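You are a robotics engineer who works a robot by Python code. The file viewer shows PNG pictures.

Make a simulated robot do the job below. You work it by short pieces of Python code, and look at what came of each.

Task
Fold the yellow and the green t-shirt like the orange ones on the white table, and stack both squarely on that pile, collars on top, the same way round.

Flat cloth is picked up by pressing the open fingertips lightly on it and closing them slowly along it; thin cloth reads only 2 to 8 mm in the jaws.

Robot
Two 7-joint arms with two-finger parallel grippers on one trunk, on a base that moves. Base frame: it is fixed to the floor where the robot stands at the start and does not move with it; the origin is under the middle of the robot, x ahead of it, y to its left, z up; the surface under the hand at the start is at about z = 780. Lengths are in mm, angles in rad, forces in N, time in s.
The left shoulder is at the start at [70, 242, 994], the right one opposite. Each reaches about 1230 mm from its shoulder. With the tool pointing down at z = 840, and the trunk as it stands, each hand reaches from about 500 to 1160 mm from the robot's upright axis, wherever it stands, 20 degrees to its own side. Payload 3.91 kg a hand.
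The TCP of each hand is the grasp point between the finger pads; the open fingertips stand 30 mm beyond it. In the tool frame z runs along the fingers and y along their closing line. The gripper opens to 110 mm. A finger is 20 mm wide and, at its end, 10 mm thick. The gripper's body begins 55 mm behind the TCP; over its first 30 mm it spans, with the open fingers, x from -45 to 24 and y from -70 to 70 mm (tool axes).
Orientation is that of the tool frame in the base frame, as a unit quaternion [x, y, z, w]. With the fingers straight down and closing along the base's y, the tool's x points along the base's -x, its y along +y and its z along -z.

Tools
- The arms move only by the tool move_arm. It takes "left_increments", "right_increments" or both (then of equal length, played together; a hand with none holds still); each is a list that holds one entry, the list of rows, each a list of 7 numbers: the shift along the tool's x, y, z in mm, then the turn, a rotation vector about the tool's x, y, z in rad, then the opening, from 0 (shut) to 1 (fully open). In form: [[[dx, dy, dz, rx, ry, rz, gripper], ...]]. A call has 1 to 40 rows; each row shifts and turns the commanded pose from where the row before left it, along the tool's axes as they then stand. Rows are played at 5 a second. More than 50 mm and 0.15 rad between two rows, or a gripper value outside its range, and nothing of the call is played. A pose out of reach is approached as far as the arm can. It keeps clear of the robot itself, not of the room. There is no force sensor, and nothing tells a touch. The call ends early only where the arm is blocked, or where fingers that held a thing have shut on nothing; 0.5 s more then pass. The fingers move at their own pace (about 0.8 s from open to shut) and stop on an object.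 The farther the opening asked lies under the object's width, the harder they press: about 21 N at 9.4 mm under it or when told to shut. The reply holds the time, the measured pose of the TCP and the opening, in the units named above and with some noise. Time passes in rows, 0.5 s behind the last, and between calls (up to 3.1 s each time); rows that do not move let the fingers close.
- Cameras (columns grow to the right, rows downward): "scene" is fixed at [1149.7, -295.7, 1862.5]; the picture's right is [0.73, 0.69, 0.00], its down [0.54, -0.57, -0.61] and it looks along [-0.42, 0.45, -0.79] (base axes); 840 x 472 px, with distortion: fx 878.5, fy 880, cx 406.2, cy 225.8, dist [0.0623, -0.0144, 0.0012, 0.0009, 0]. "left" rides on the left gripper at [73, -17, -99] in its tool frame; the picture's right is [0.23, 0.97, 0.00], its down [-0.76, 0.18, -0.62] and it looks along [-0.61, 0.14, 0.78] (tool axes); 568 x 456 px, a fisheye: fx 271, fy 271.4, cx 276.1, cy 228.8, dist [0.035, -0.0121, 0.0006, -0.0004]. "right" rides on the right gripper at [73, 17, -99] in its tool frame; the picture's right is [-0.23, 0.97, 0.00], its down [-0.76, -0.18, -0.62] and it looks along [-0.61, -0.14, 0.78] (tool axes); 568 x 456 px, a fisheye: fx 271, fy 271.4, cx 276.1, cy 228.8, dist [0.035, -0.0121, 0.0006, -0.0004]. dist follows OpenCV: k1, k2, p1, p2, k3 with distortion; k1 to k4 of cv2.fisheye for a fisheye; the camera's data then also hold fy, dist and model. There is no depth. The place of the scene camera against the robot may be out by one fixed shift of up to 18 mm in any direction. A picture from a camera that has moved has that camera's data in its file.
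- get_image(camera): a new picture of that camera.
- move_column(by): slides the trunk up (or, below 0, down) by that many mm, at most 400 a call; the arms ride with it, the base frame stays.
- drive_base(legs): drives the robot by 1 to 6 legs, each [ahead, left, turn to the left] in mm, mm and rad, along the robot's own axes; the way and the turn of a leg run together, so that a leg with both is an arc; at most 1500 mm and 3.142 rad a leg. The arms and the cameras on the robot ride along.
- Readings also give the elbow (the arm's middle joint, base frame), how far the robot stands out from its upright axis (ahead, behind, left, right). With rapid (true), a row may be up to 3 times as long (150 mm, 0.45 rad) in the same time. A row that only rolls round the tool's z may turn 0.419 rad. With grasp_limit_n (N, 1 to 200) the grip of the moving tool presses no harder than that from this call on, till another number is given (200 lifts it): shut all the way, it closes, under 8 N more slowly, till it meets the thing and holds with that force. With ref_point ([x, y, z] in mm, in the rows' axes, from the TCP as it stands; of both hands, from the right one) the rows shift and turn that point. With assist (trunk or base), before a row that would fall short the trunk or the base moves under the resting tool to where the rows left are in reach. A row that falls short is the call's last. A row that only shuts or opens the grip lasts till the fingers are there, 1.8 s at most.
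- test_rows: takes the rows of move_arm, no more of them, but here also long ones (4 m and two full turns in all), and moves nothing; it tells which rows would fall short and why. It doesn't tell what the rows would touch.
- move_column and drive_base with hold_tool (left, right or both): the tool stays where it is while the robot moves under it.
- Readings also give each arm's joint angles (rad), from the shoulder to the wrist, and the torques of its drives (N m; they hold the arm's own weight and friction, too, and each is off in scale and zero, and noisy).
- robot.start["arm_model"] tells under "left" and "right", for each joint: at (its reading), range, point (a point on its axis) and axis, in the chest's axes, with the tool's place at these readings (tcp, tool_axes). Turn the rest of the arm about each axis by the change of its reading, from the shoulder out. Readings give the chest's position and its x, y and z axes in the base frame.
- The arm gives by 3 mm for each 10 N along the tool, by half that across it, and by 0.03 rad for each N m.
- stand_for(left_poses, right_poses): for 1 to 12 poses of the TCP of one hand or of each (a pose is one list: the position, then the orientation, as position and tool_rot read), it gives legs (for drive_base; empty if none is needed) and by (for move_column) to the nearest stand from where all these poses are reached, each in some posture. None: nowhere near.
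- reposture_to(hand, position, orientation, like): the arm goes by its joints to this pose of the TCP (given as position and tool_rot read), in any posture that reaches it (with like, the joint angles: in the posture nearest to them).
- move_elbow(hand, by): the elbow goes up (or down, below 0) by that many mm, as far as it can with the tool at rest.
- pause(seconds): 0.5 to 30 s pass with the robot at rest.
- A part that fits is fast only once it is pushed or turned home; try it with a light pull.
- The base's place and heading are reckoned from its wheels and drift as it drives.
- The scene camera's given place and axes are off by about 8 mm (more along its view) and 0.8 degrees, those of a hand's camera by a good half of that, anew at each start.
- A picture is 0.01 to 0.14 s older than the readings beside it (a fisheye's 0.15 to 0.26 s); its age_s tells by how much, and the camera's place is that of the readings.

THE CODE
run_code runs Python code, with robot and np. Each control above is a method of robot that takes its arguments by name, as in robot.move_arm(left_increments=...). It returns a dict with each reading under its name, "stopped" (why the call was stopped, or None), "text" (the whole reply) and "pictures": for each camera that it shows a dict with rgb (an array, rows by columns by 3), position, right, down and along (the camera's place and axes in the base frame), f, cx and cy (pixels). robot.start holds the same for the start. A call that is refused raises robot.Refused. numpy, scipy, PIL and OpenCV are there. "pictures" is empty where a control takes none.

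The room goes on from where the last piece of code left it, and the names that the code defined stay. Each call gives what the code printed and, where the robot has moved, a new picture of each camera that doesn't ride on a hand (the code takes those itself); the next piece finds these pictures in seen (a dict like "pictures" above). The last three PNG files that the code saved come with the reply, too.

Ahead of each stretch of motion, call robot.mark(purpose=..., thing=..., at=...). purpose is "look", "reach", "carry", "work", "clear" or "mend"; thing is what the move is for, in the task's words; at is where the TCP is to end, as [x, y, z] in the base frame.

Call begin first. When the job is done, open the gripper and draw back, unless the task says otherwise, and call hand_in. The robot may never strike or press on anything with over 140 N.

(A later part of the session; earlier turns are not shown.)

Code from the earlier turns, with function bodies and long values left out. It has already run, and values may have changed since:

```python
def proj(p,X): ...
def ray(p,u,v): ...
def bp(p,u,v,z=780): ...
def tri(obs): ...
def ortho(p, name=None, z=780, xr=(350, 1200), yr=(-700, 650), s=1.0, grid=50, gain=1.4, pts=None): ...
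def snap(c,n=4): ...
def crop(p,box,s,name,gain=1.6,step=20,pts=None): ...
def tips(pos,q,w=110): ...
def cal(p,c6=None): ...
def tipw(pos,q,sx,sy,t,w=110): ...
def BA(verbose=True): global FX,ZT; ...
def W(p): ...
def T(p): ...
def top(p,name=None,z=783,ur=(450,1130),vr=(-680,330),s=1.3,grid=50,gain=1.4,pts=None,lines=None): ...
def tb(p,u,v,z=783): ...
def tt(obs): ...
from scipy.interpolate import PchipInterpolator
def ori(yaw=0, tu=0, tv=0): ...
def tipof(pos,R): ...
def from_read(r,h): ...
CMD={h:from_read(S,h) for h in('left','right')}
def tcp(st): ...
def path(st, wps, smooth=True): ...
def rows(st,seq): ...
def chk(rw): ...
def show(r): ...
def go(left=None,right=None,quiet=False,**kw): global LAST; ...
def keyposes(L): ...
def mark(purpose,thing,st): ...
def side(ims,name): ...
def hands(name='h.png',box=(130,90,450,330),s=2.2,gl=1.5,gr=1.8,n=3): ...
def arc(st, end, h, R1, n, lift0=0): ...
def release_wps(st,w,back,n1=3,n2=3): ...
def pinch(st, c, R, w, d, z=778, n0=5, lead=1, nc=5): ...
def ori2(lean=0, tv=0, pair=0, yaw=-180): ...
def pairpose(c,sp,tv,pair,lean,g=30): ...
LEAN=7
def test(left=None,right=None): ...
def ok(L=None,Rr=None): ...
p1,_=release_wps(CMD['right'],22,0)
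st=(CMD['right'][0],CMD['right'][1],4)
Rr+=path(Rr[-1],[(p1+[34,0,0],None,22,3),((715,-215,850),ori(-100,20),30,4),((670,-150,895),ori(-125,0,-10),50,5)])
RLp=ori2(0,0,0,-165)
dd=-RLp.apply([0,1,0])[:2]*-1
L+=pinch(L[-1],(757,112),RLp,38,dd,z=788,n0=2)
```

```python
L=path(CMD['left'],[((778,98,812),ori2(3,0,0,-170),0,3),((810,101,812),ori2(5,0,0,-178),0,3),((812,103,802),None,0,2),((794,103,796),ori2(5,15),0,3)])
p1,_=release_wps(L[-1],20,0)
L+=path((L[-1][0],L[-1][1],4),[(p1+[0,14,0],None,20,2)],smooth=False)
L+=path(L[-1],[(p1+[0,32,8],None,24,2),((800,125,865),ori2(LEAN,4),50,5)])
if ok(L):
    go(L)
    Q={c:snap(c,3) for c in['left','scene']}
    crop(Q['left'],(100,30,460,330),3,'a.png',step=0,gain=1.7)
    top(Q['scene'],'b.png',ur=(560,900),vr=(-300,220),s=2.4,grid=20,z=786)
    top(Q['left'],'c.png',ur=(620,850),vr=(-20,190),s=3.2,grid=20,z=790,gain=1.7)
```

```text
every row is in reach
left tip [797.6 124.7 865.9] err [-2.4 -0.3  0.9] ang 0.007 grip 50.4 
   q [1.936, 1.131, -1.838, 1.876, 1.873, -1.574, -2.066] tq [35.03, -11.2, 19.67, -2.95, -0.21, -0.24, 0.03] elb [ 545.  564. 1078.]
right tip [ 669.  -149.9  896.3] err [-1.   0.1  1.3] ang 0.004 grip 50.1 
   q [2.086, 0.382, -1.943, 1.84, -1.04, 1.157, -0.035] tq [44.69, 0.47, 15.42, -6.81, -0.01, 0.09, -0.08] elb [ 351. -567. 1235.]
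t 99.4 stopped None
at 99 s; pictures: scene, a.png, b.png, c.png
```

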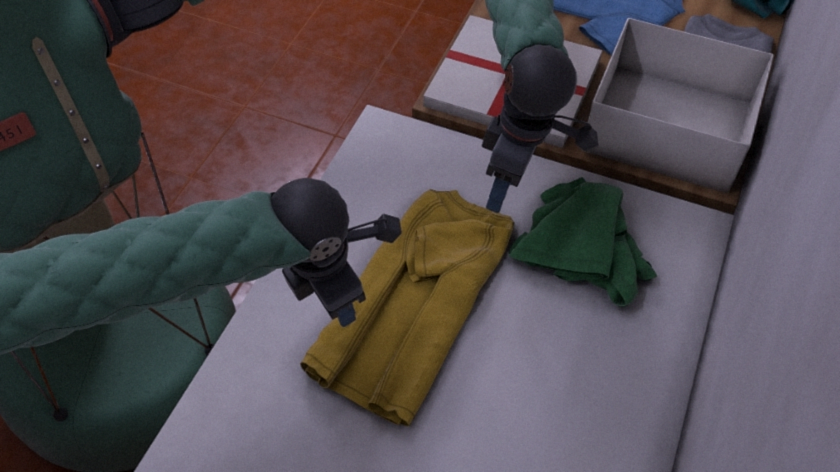

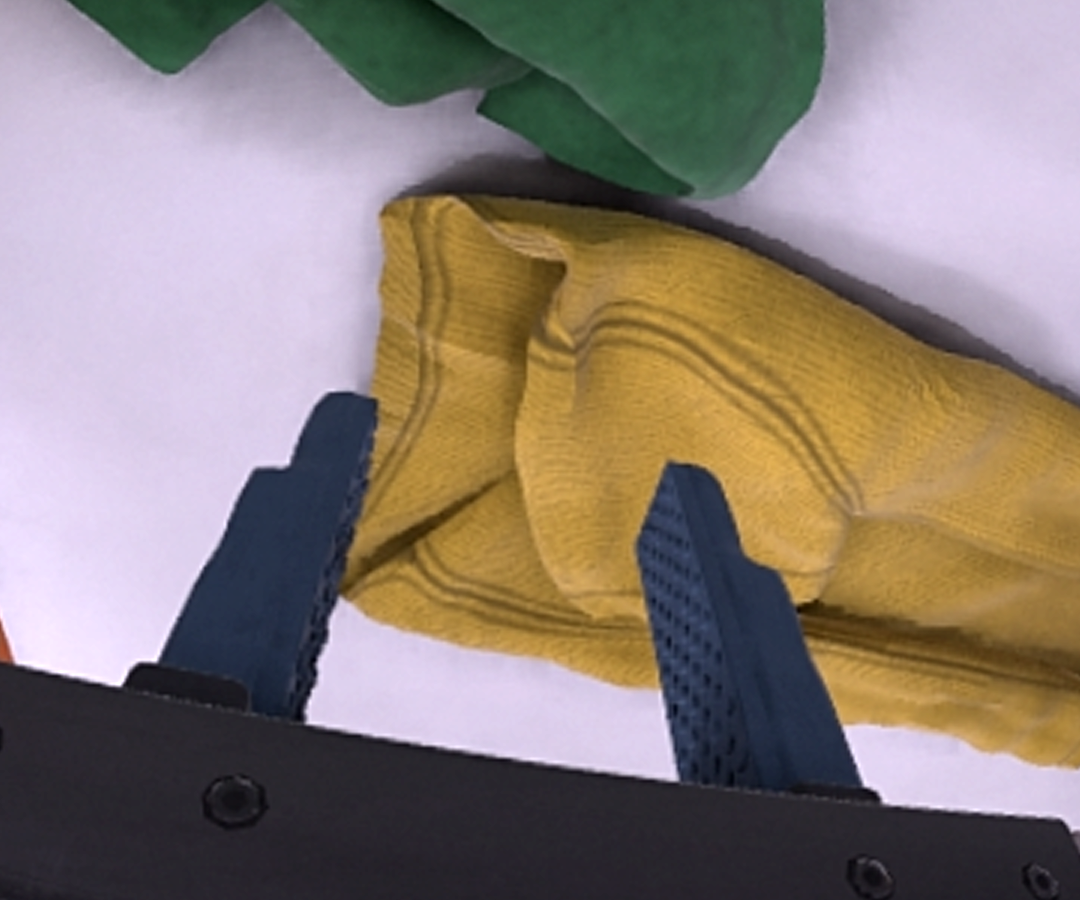

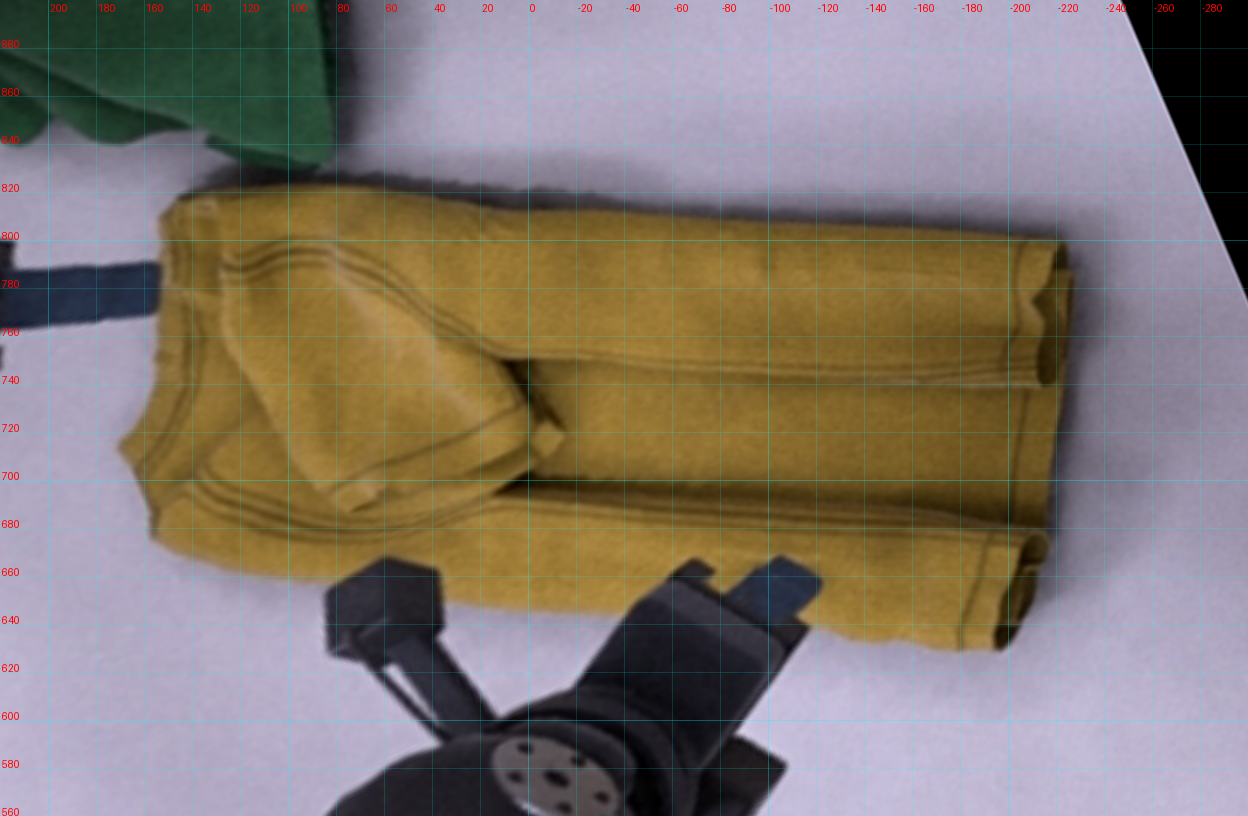

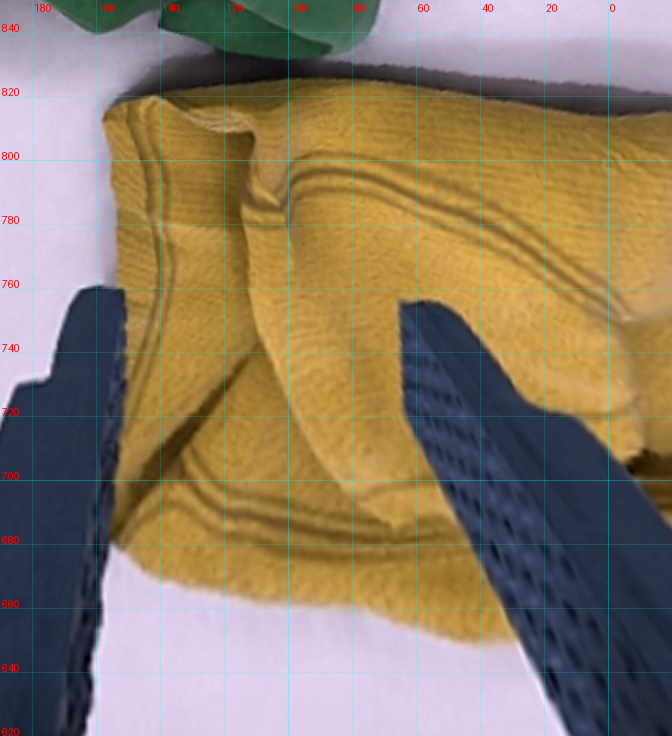

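```python
ax=np.array([0.088,0.996]);PA=-5
cf=np.array([806+2,121]);cn=np.array([685+1.5,126])
RL=ori2(LEAN,3,PA);RR=ori2(-LEAN-1,3,PA)
L=path(CMD['left'],[((cf[0],cf[1],840),RL,50,9)])
Rr=path(CMD['right'],[((675,40,880),ori2(-LEAN-1,0,0,-170),50,7),((cn[0],cn[1],840),RR,50,3)])
L+=[L[-1]]*(len(Rr)-len(L))
L+=pinch(L[-1],cf,RL,50,-ax,z=780,n0=2,nc=6);Rr+=pinch(Rr[-1],cn,RR,50,-ax,z=780,n0=2,nc=6)
print(ok(L,Rr))
for tilt in (45,55,65):
    ks=[((745,100,785),122,3,PA),((740,-20,950),122,0,PA),((730,-190,1120),122,0,0),((725,-400,1170),122,0,60),((720,-511,1170),122,0,90),((633,-511,1085),122,5,90),((535,-511,965),122,5,90),((620,-511,935),122,-25,90),((676,-511,850),122,-tilt,90),((760,-511,850),122,-10,90)]
    pp=[pairpose(*k,(LEAN,LEAN+1)) for k in ks]
    test([L[8]]+[p[0] for p in pp],[Rr[8]]+[p[1] for p in pp])
```

```text
every row is in reach
True
every row is in reach
right hand would fall short: row 10 (row 10: joint 3, 6 at its end (1 is at the shoulder); short by 16.0 mm and 0.07 rad; another posture of the arm reaches the last pose; with assist the robot looks for a place from which the rows are in reach)
right hand would fall short: row 10, 11 (row 10: joint 3, 6 at its end (1 is at the shoulder); short by 43.0 mm and 0.244 rad; another posture of the arm reaches the last pose; with assist the robot looks for a place from which the rows are in reach)
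at 99 s; pictures: scene
```

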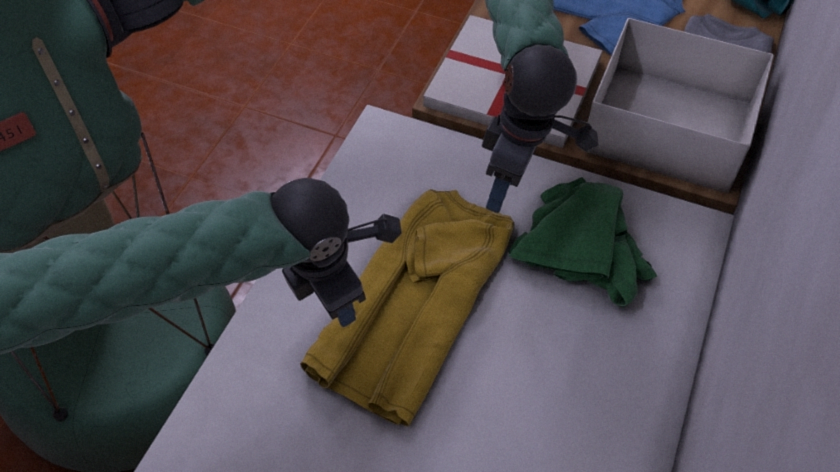

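```python
mark('reach','yellow t-shirt',L[-1])
go(L,Rr)
L=path(CMD['left'],[(CMD['left'][0]+[0,-6,35],None,0,3)]);Rr=path(CMD['right'],[(CMD['right'][0]+[0,-6,35],None,0,3)])
robot.mark(purpose='carry',thing='yellow t-shirt',at=[float(x) for x in W((720,-450,1200))])
go(L,Rr)
Q=hands(box=(60,0,508,300),s=1.6);sc=snap('scene',3)
crop(sc,(270,120,570,440),3.5,'a.png',step=0)
```

```text
left tip [804.3  99.3 784.4] err [-1.7  1.2  4.4] ang 0.004 grip 6.6 
   q [1.843, 1.072, -1.885, 1.864, 1.794, -1.48, -2.129] tq [33.75, -9.72, 16.31, -1.5, -0.03, -0.07, 0.11] elb [ 572.  536. 1061.]
right tip [684.5 105.  784.6] err [0.1 1.9 4.6] ang 0.006 grip 6.8 
   q [2.152, -0.213, -2.073, 1.66, -1.136, 0.995, 1.361] tq [38.45, 14.64, 7.7, -6.96, -0.18, 0.85, -0.26] elb [ 451. -268. 1265.]
t 104.3 stopped None
left tip [803.8  92.2 815.9] err [-2.1  0.1  0.9] ang 0.003 grip 6.4 
   q [1.888, 1.059, -1.883, 1.861, 1.831, -1.511, -2.121] tq [37.93, -9.23, 19.71, -2.42, -0.19, -0.29, 0.08] elb [ 572.  533. 1076.]
right tip [683.9  96.3 817.4] err [-0.6 -0.8  2.4] ang 0.004 grip 6.2 
   q [2.183, -0.182, -2.046, 1.67, -1.11, 1.03, 1.339] tq [41.12, 15.97, 11.17, -9.04, -0.35, 0.24, -0.23] elb [ 440. -281. 1283.]
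t 106.1 stopped None
at 108 s; pictures: scene, h.png, a.png
```

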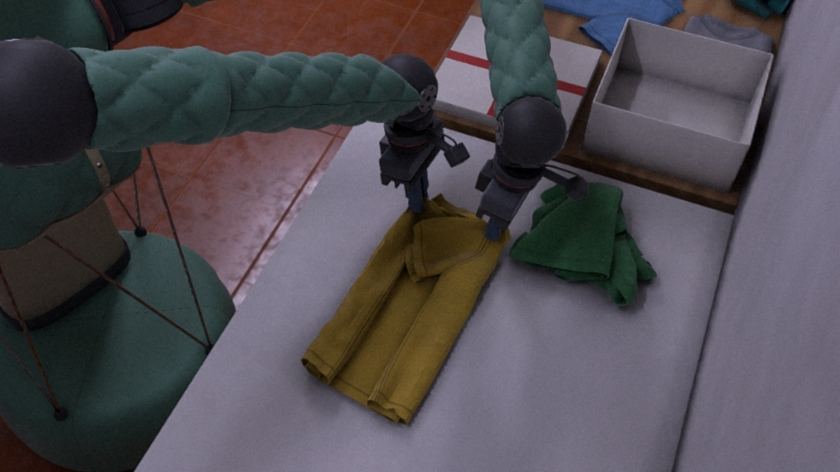

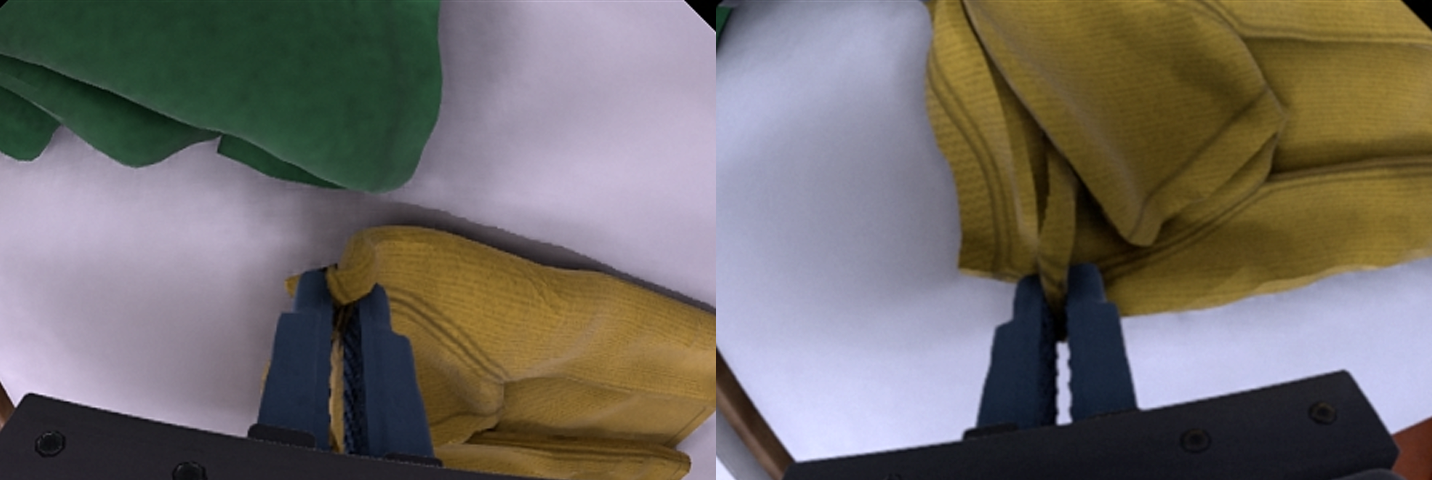

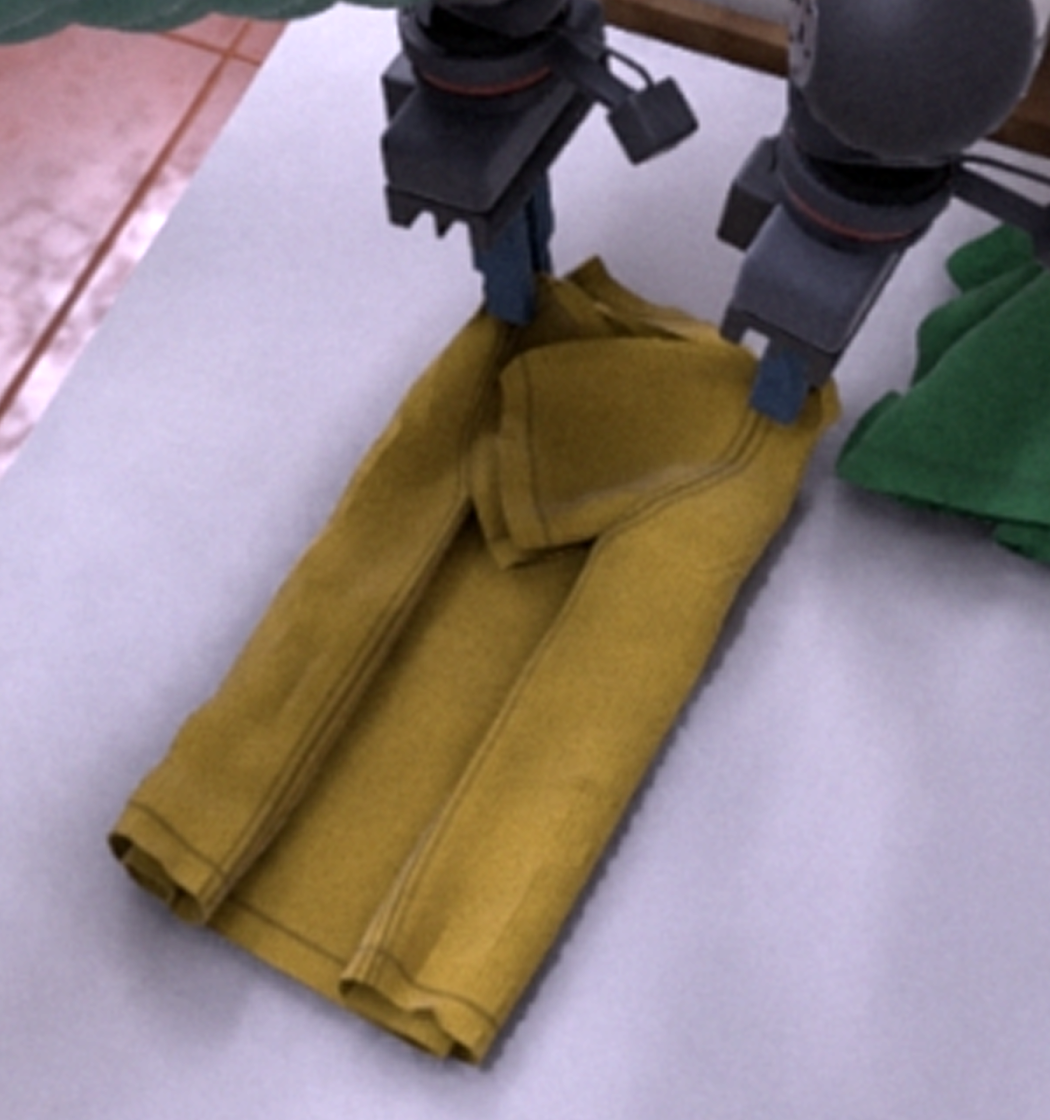

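```python
def pairpath(ks,lean,g=0):
    # ks: (centre,spacing,tv,pair,nrows) starting from the present state
    global PAIR
    K=[PAIR]+[k[:4] for k in ks];ts=np.cumsum([0]+[k[4] for k in ks]);t=np.arange(1,ts[-1]+1)
    A=np.array([list(k[0])+list(k[1:4]) for k in K],float)
    V=PchipInterpolator(ts,A)(t) if len(ts)>2 else np.stack([np.interp(t,ts,A[:,i]) for i in range(6)],1)
    pp=[pairpose(v[:3],v[3],v[4],v[5],lean,g) for v in V]
    return [p[0] for p in pp],[p[1] for p in pp],K[-1]
dv=CMD['left'][0]-CMD['right'][0];print(dv,np.degrees(np.arctan2(dv[1],dv[0])))
PAIR=((CMD['left'][0]+CMD['right'][0])/2,np.linalg.norm(dv),3,-2)
L,Rr,K=pairpath([((740,20,930),120,0,-2,5),((735,-90,1060),120,0,0,6),((730,-150,1125),120,0,5,4)],(LEAN,LEAN+1))
if ok(L,Rr):
    go(L,Rr);PAIR=K
    Q=hands(box=(60,0,508,300),s=1.6);sc=snap('scene',3)
    crop(sc,(200,120,570,472),3,'a.png',step=0)
```

```text
[121.5  -5.    0. ] -2.3565213457893552
every row is in reach
left tip [ 786.  -146.1 1126.2] err [-3.8 -1.3  1.2] ang 0.006 grip 6.2 
   q [2.135, 0.574, -1.733, 1.475, 2.143, -1.789, -1.777] tq [47.39, -6.53, 18.14, -7.3, -0.17, -0.25, 0.06] elb [ 619.  311. 1241.]
right tip [ 669.  -156.6 1126.8] err [-1.3 -1.4  1.8] ang 0.006 grip 6.2 
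   q [2.372, 0.342, -1.874, 1.702, -0.937, 1.398, 0.792] tq [38.78, 0.85, 13.32, -12.05, -0.36, 0.18, -0.22] elb [ 279. -518. 1360.]
t 111.6 stopped None
at 115 s; pictures: scene, h.png, a.png
```

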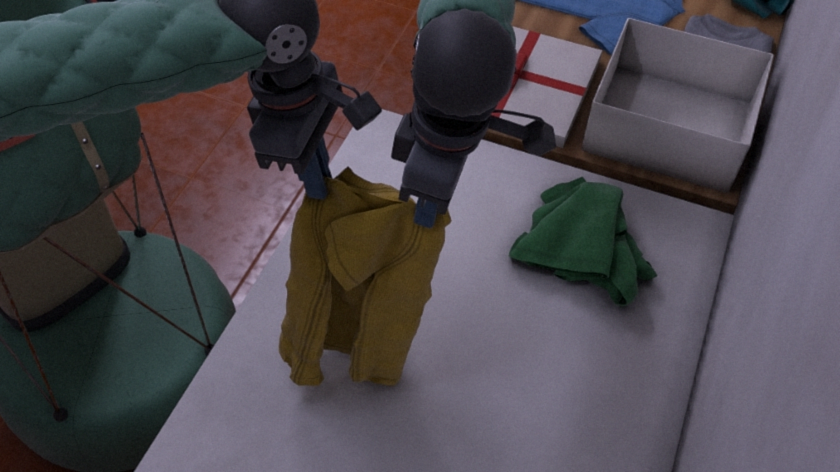

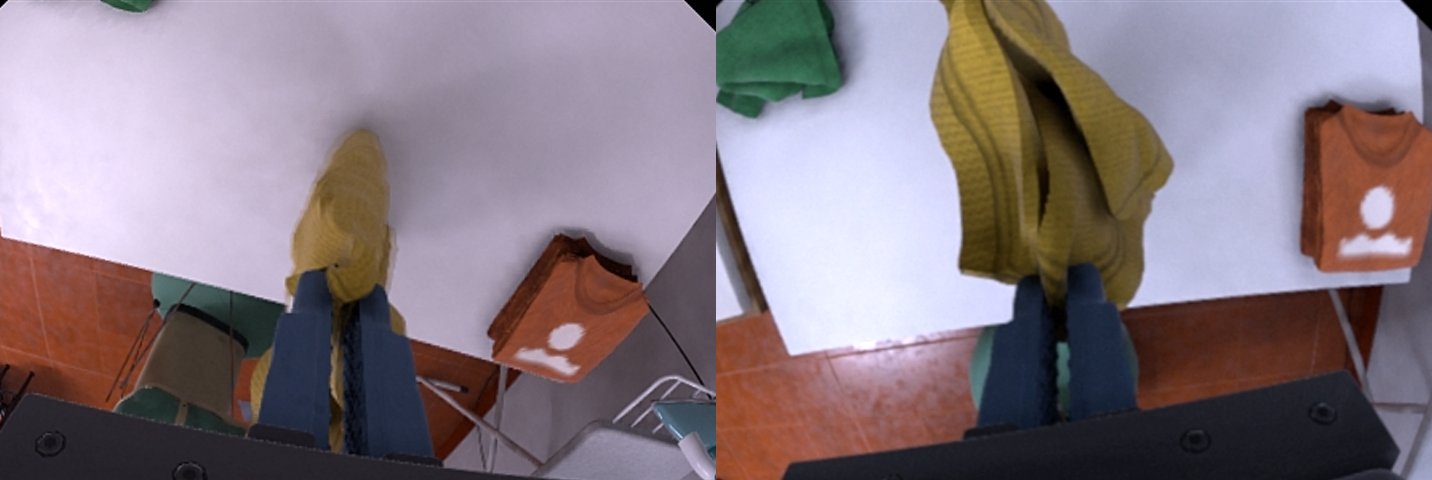

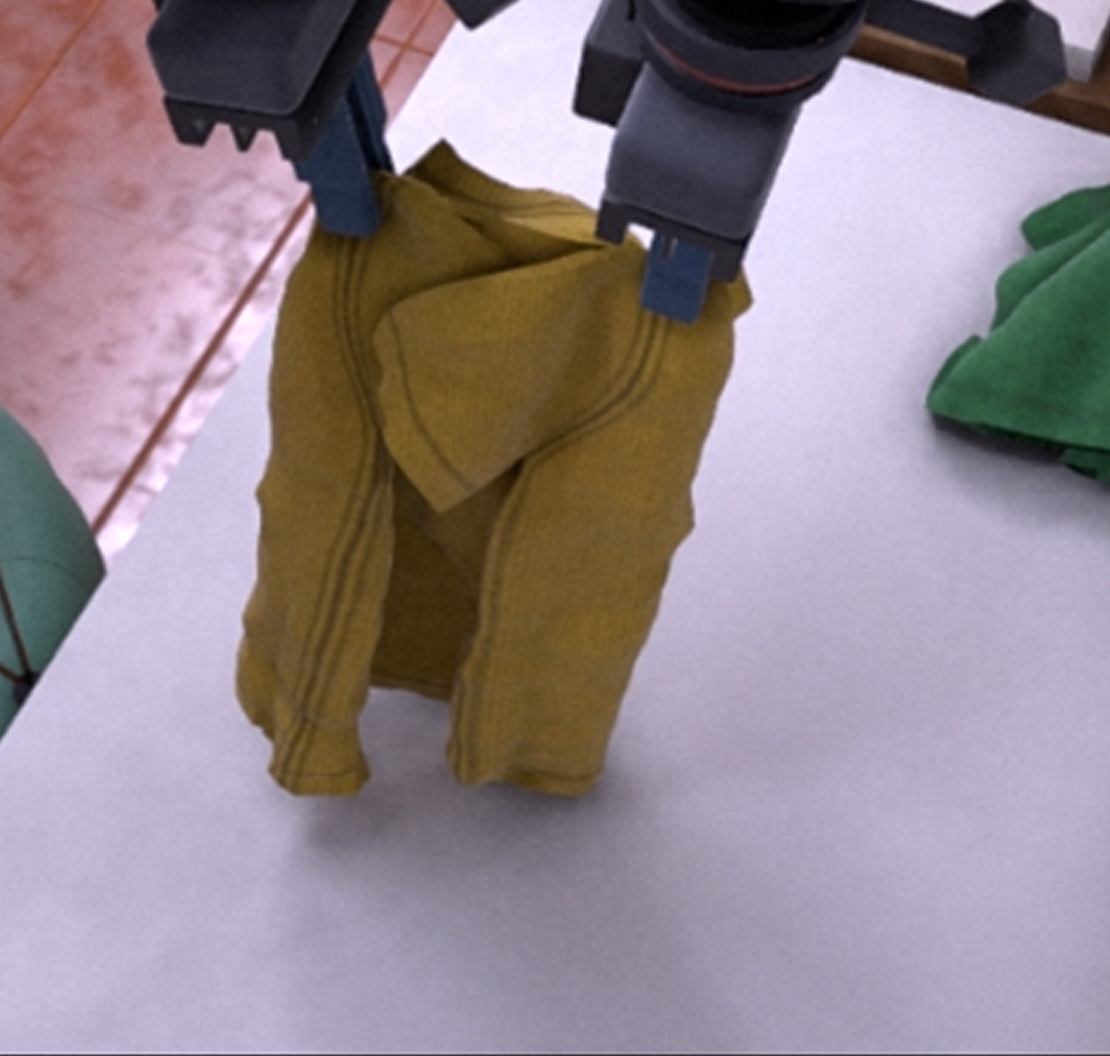

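```python
l3,r3=Q['left'],Q['right']
print('far hem',tt([(sc,398.3,383.3),(l3,286,80)]))
for px in [(298,385),(323,382),(355,380),(335,350),(280,350)]:
    print(px,[tb(sc,*px,z).round(0) for z in(790,810,830)])
side([crop(l3,(350,130,480,250),5,None,step=10),crop(r3,(410,50,540,180),5,None,step=10,gain=1.9)],'a.png')
side([top(l3,None,z=826,ur=(500,800),vr=(-640,-380),s=2.6,gain=1.7,grid=20),top(r3,None,z=826,ur=(500,800),vr=(-640,-380),s=2.6,gain=1.9,grid=20)],'b.png')
```

```text
far hem (array([ 760.1, -165.7,  770.6]), array([0.5, 0.5]))
(298, 385) [array([ 643., -229.,  790.]), array([ 650., -237.,  810.]), array([ 656., -246.,  830.])]
(323, 382) [array([ 672., -212.,  790.]), array([ 678., -221.,  810.]), array([ 684., -230.,  830.])]
(355, 380) [array([ 710., -193.,  790.]), array([ 715., -202.,  810.]), array([ 720., -211.,  830.])]
(335, 350) [array([ 665., -162.,  790.]), array([ 672., -172.,  810.]), array([ 678., -182.,  830.])]
(280, 350) [array([ 596., -191.,  790.]), array([ 604., -200.,  810.]), array([ 611., -210.,  830.])]
at 115 s; pictures: a.png, b.png
```

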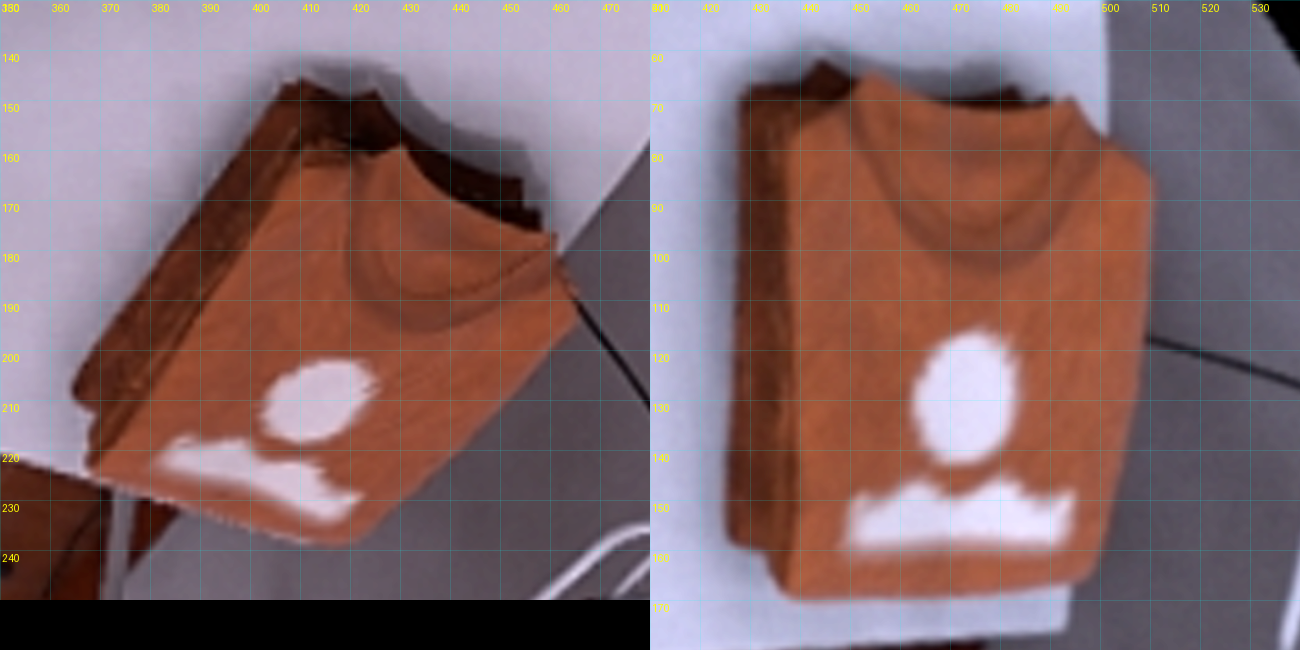

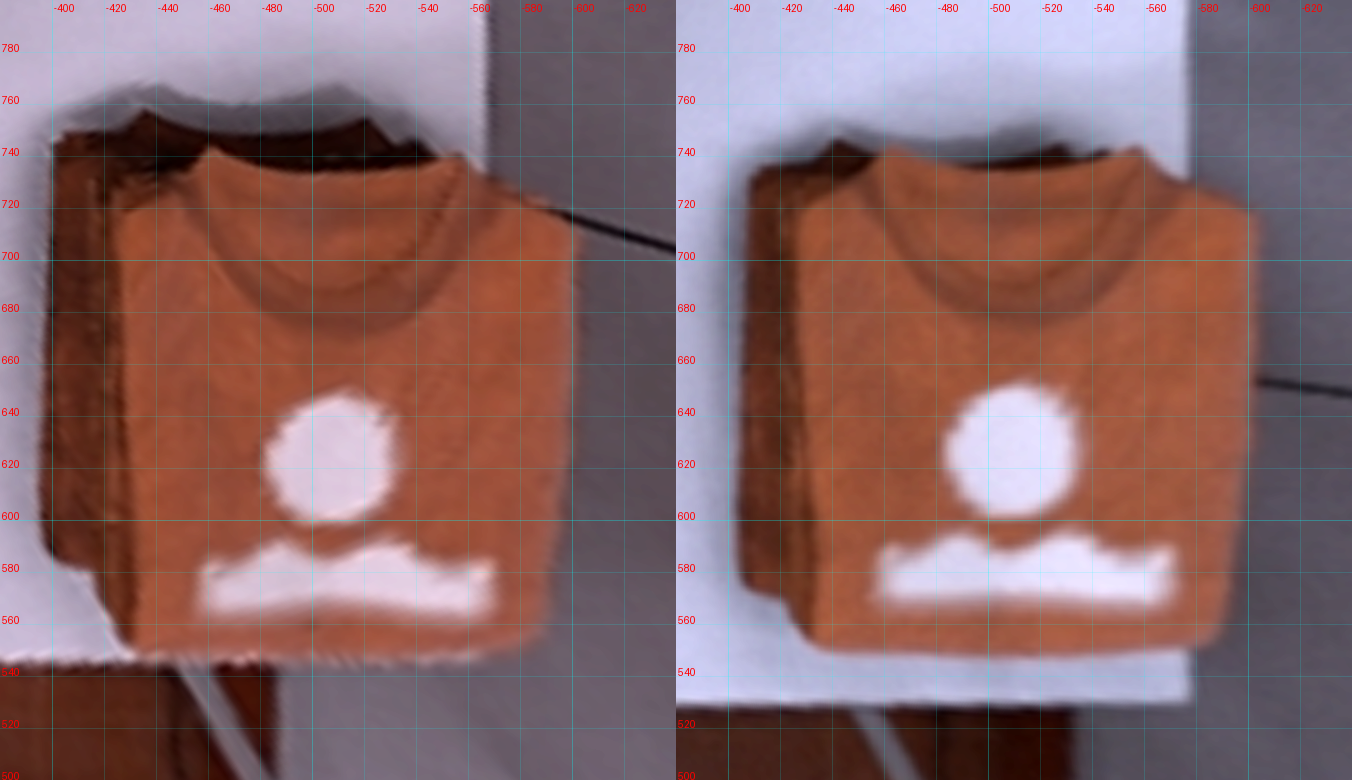

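```python
L,Rr,K=pairpath([((728,-250,1185),120,0,25,6),((722,-430,1195),120,0,72,7),((722,-508,1192),120,0,90,5)],(LEAN,LEAN+1))
n=len(L)
L=[(p+[0,0,4.5*min(1,(i+1)/6)],R,g) for i,(p,R,g) in enumerate(L)];Rr=[(p-[0,0,4.5*min(1,(i+1)/6)],R,g) for i,(p,R,g) in enumerate(Rr)]
L+=[L[-1]]*2;Rr+=[Rr[-1]]*2
if ok(L,Rr):
    mark('carry','yellow t-shirt',L[-1])
    go(L,Rr);PAIR=K
    Q=hands(box=(140,0,420,260),s=2.6)
    side([top(Q['left'],None,z=845,ur=(500,850),vr=(-660,-380),s=2.4,gain=1.7,grid=20),top(Q['right'],None,z=845,ur=(500,850),vr=(-660,-380),s=2.4,gain=1.9,grid=20)],'b.png')
```

```text
every row is in reach
left tip [ 718.3 -448.2 1197.3] err [-3.7 -0.2  0.8] ang 0.006 grip 6.0 
   q [2.271, 0.054, -1.89, 1.059, 2.332, -1.576, -0.279] tq [49.61, 8.27, 13.2, -11.4, -0.24, -0.48, 0.12] elb [ 543.   53. 1334.]
right tip [ 721.  -570.9 1188.7] err [-1.  -2.9  1.2] ang 0.002 grip 5.5 
   q [2.133, 0.637, -1.709, 1.175, -1.087, 1.883, -1.309] tq [46.66, -8.79, 13.42, -6.05, -0.33, 0.23, -0.13] elb [ 248. -659. 1232.]
t 123.6 stopped None
at 124 s; pictures: scene, h.png, b.png
```

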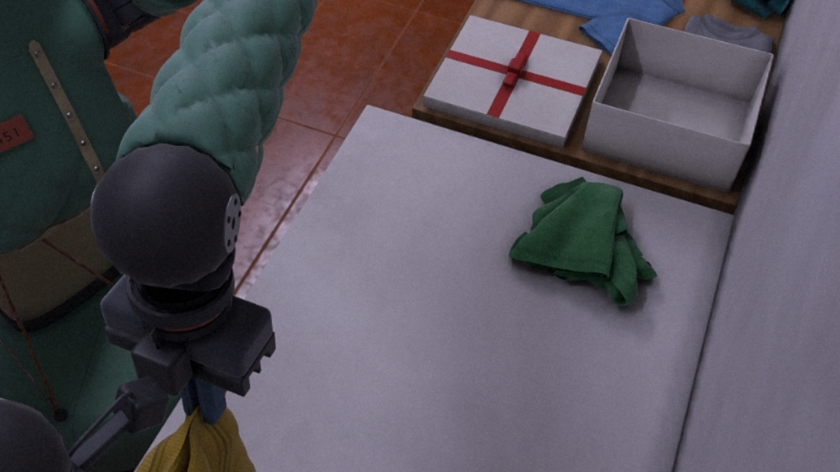

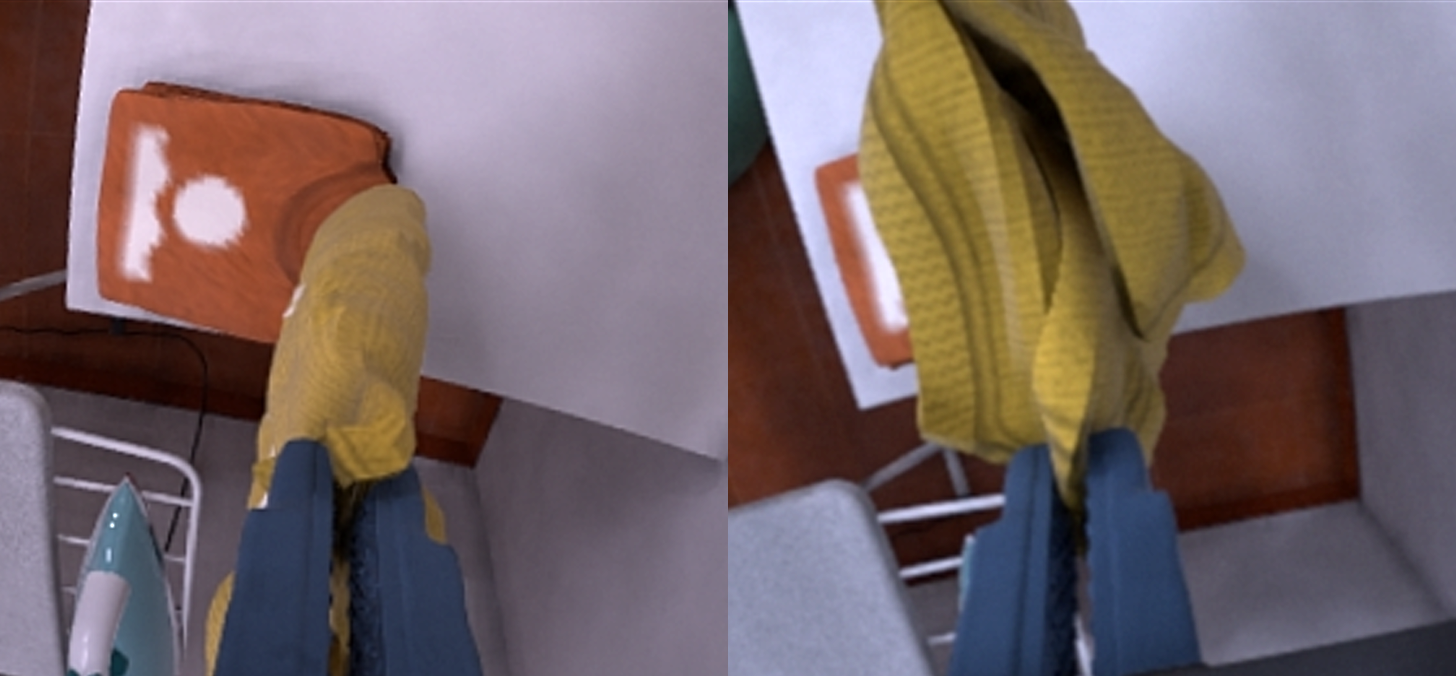

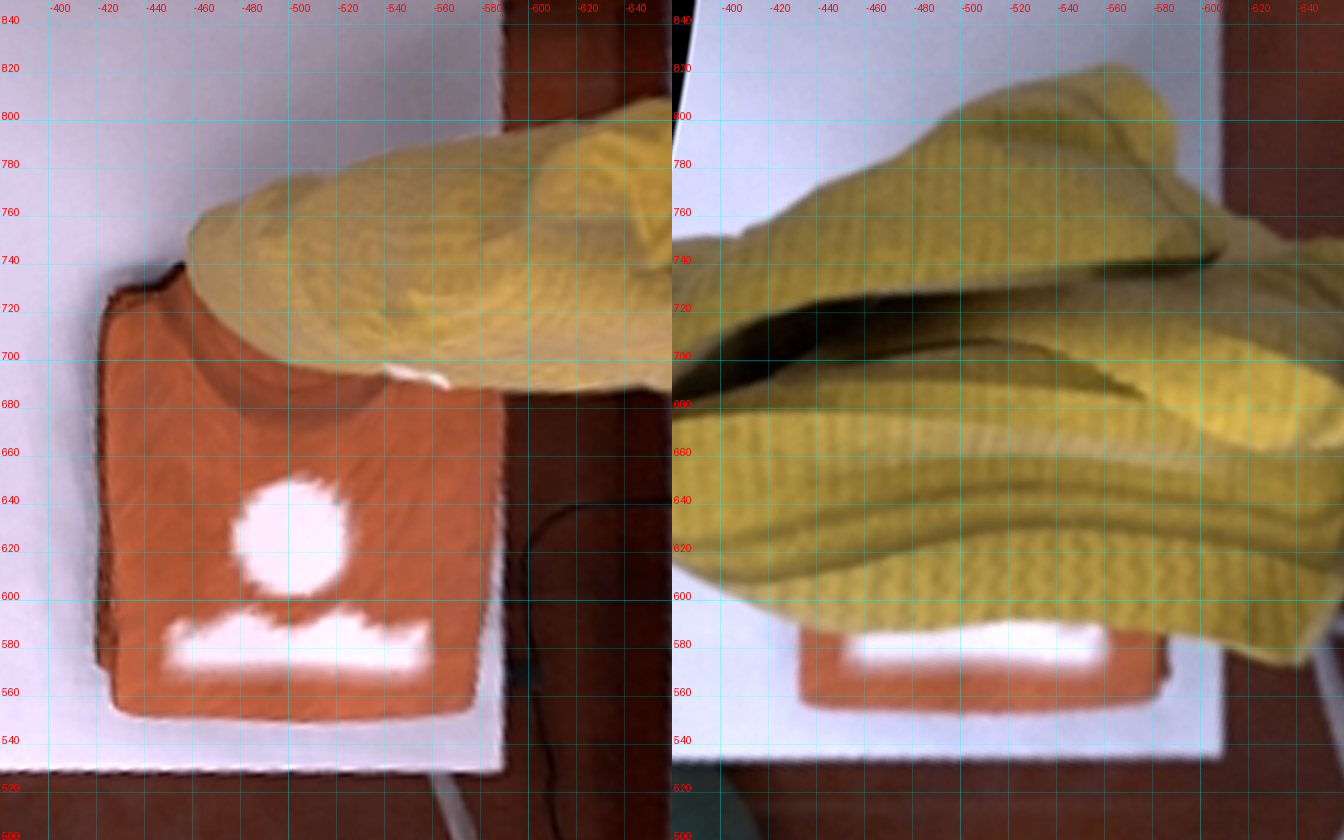

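```python
L=path(CMD['left'],[((738,-440,1183),None,0,4),(None,None,0,1)]);Rr=path(CMD['right'],[((736,-557,1165),None,0,4),(None,None,0,1)])
go(L,Rr)
Q=hands(box=(140,0,420,260),s=2.6,n=2)
top(Q['left'],'b.png',z=830,ur=(500,850),vr=(-660,-380),s=2.8,gain=1.7,grid=20)
```

```text
left tip [ 734.1 -440.3 1184.5] err [-3.9 -0.3  1.5] ang 0.003 grip 6.0 
   q [2.262, 0.068, -1.911, 1.066, 2.332, -1.56, -0.3] tq [50.05, 8.37, 13.28, -10.99, -0.25, -0.32, 0.09] elb [ 550.   59. 1330.]
right tip [ 735.2 -557.5 1166.7] err [-0.8 -0.5  1.7] ang 0.002 grip 5.5 
   q [2.107, 0.625, -1.707, 1.19, -1.094, 1.852, -1.292] tq [48.83, -8.66, 14.19, -5.43, -0.27, 0.22, -0.28] elb [ 259. -658. 1224.]
t 126.6 stopped None
at 127 s; pictures: scene, h.png, b.png
```

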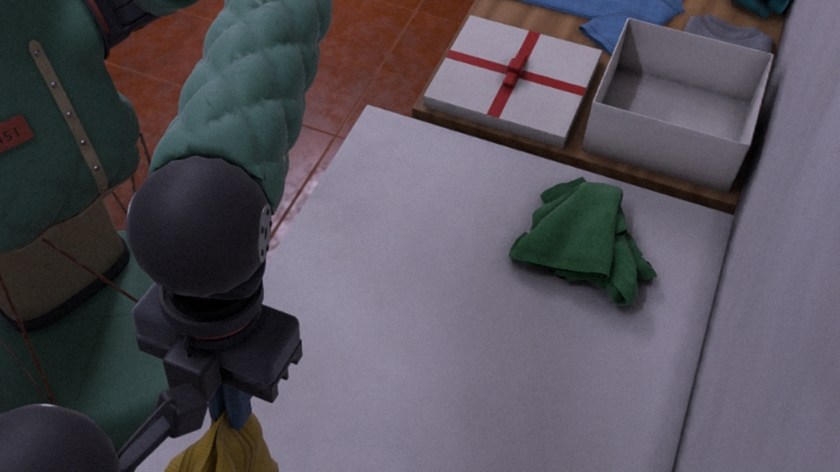

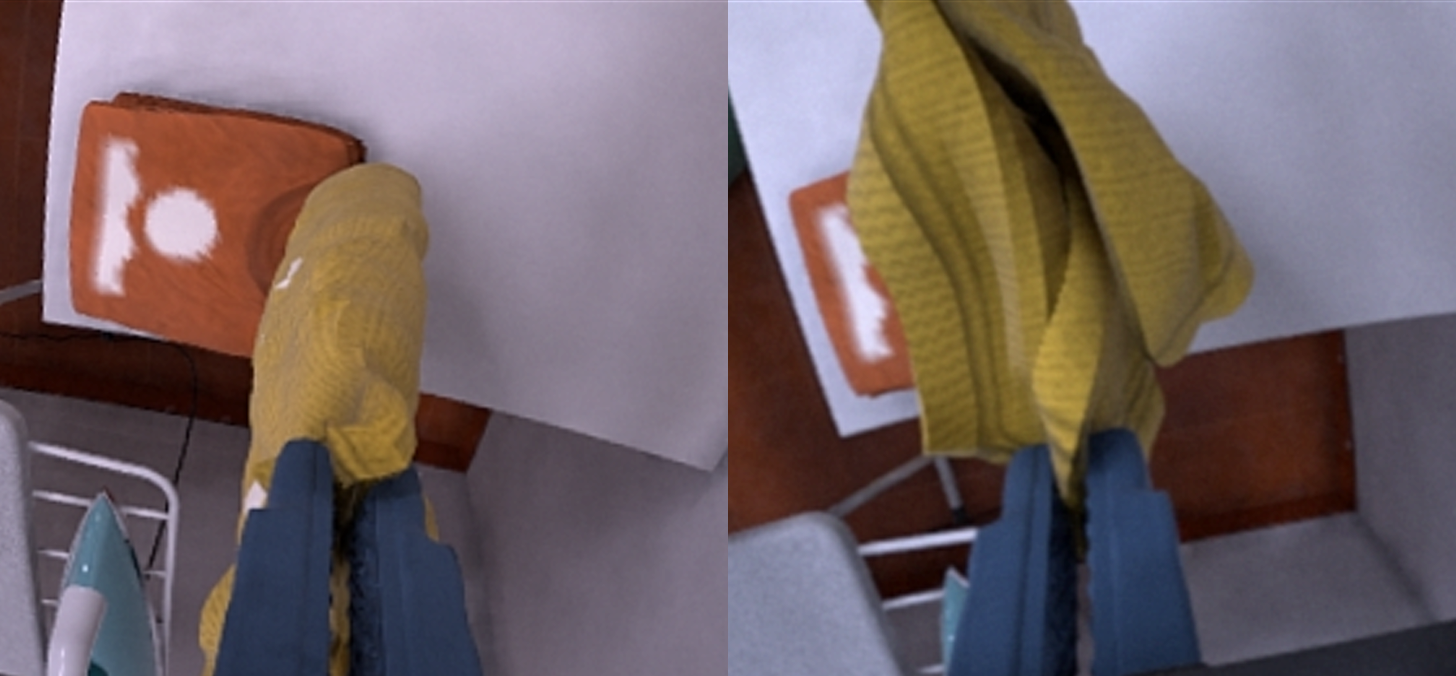

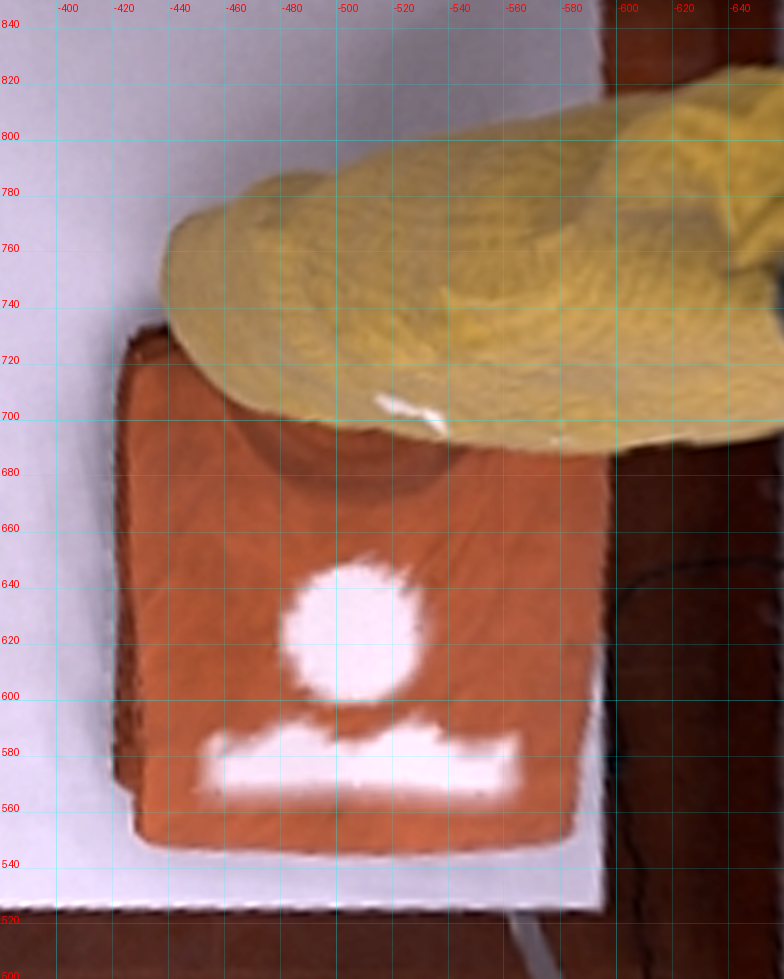

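```python
PAIR=((CMD['left'][0]+CMD['right'][0])/2,117,0,90)
L,Rr,K=pairpath([((753,-499,1166),118,0,90,3),((720,-500,1156),119,4,90,3),((660,-503,1110),119,8,90,3),((595,-506,1045),119,8,90,4),((553,-508,996),119,2,90,4)],(LEAN,LEAN+1))
L=[(p+[1.5,0,9],R,g) for p,R,g in L];Rr=[(p-[1.5,0,9],R,g) for p,R,g in Rr]
if ok(L,Rr):
    mark('work','yellow t-shirt',L[-1])
    go(L,Rr);PAIR=K
    Q=hands(box=(140,0,540,300),s=1.8,n=2)
    top(Q['left'],'b.png',z=838,ur=(480,830),vr=(-660,-380),s=2.8,gain=1.7,grid=20)
    top(Q['right'],'c.png',z=838,ur=(480,830),vr=(-660,-380),s=2.8,gain=1.7,grid=20)
```

```text
every row is in reach
left tip [ 550.3 -448.  1006.1] err [-4.2  0.5  1.1] ang 0.003 grip 6.0 
   q [2.297, 0.093, -1.957, 1.641, 2.246, -1.169, 0.091] tq [42.93, 9.37, 14.76, -11.41, -0.21, -0.42, 0.08] elb [ 543.   76. 1343.]
right tip [ 550.6 -567.4  988.3] err [-0.9  0.1  1.3] ang 0.008 grip 5.5 
   q [2.054, 1.061, -1.759, 1.854, -1.173, 1.632, -1.121] tq [34.36, -12.06, 16.69, -3.04, -0.35, 0.25, 0.01] elb [  75. -770. 1125.]
t 130.7 stopped None
at 131 s; pictures: scene, h.png, b.png, c.png
```

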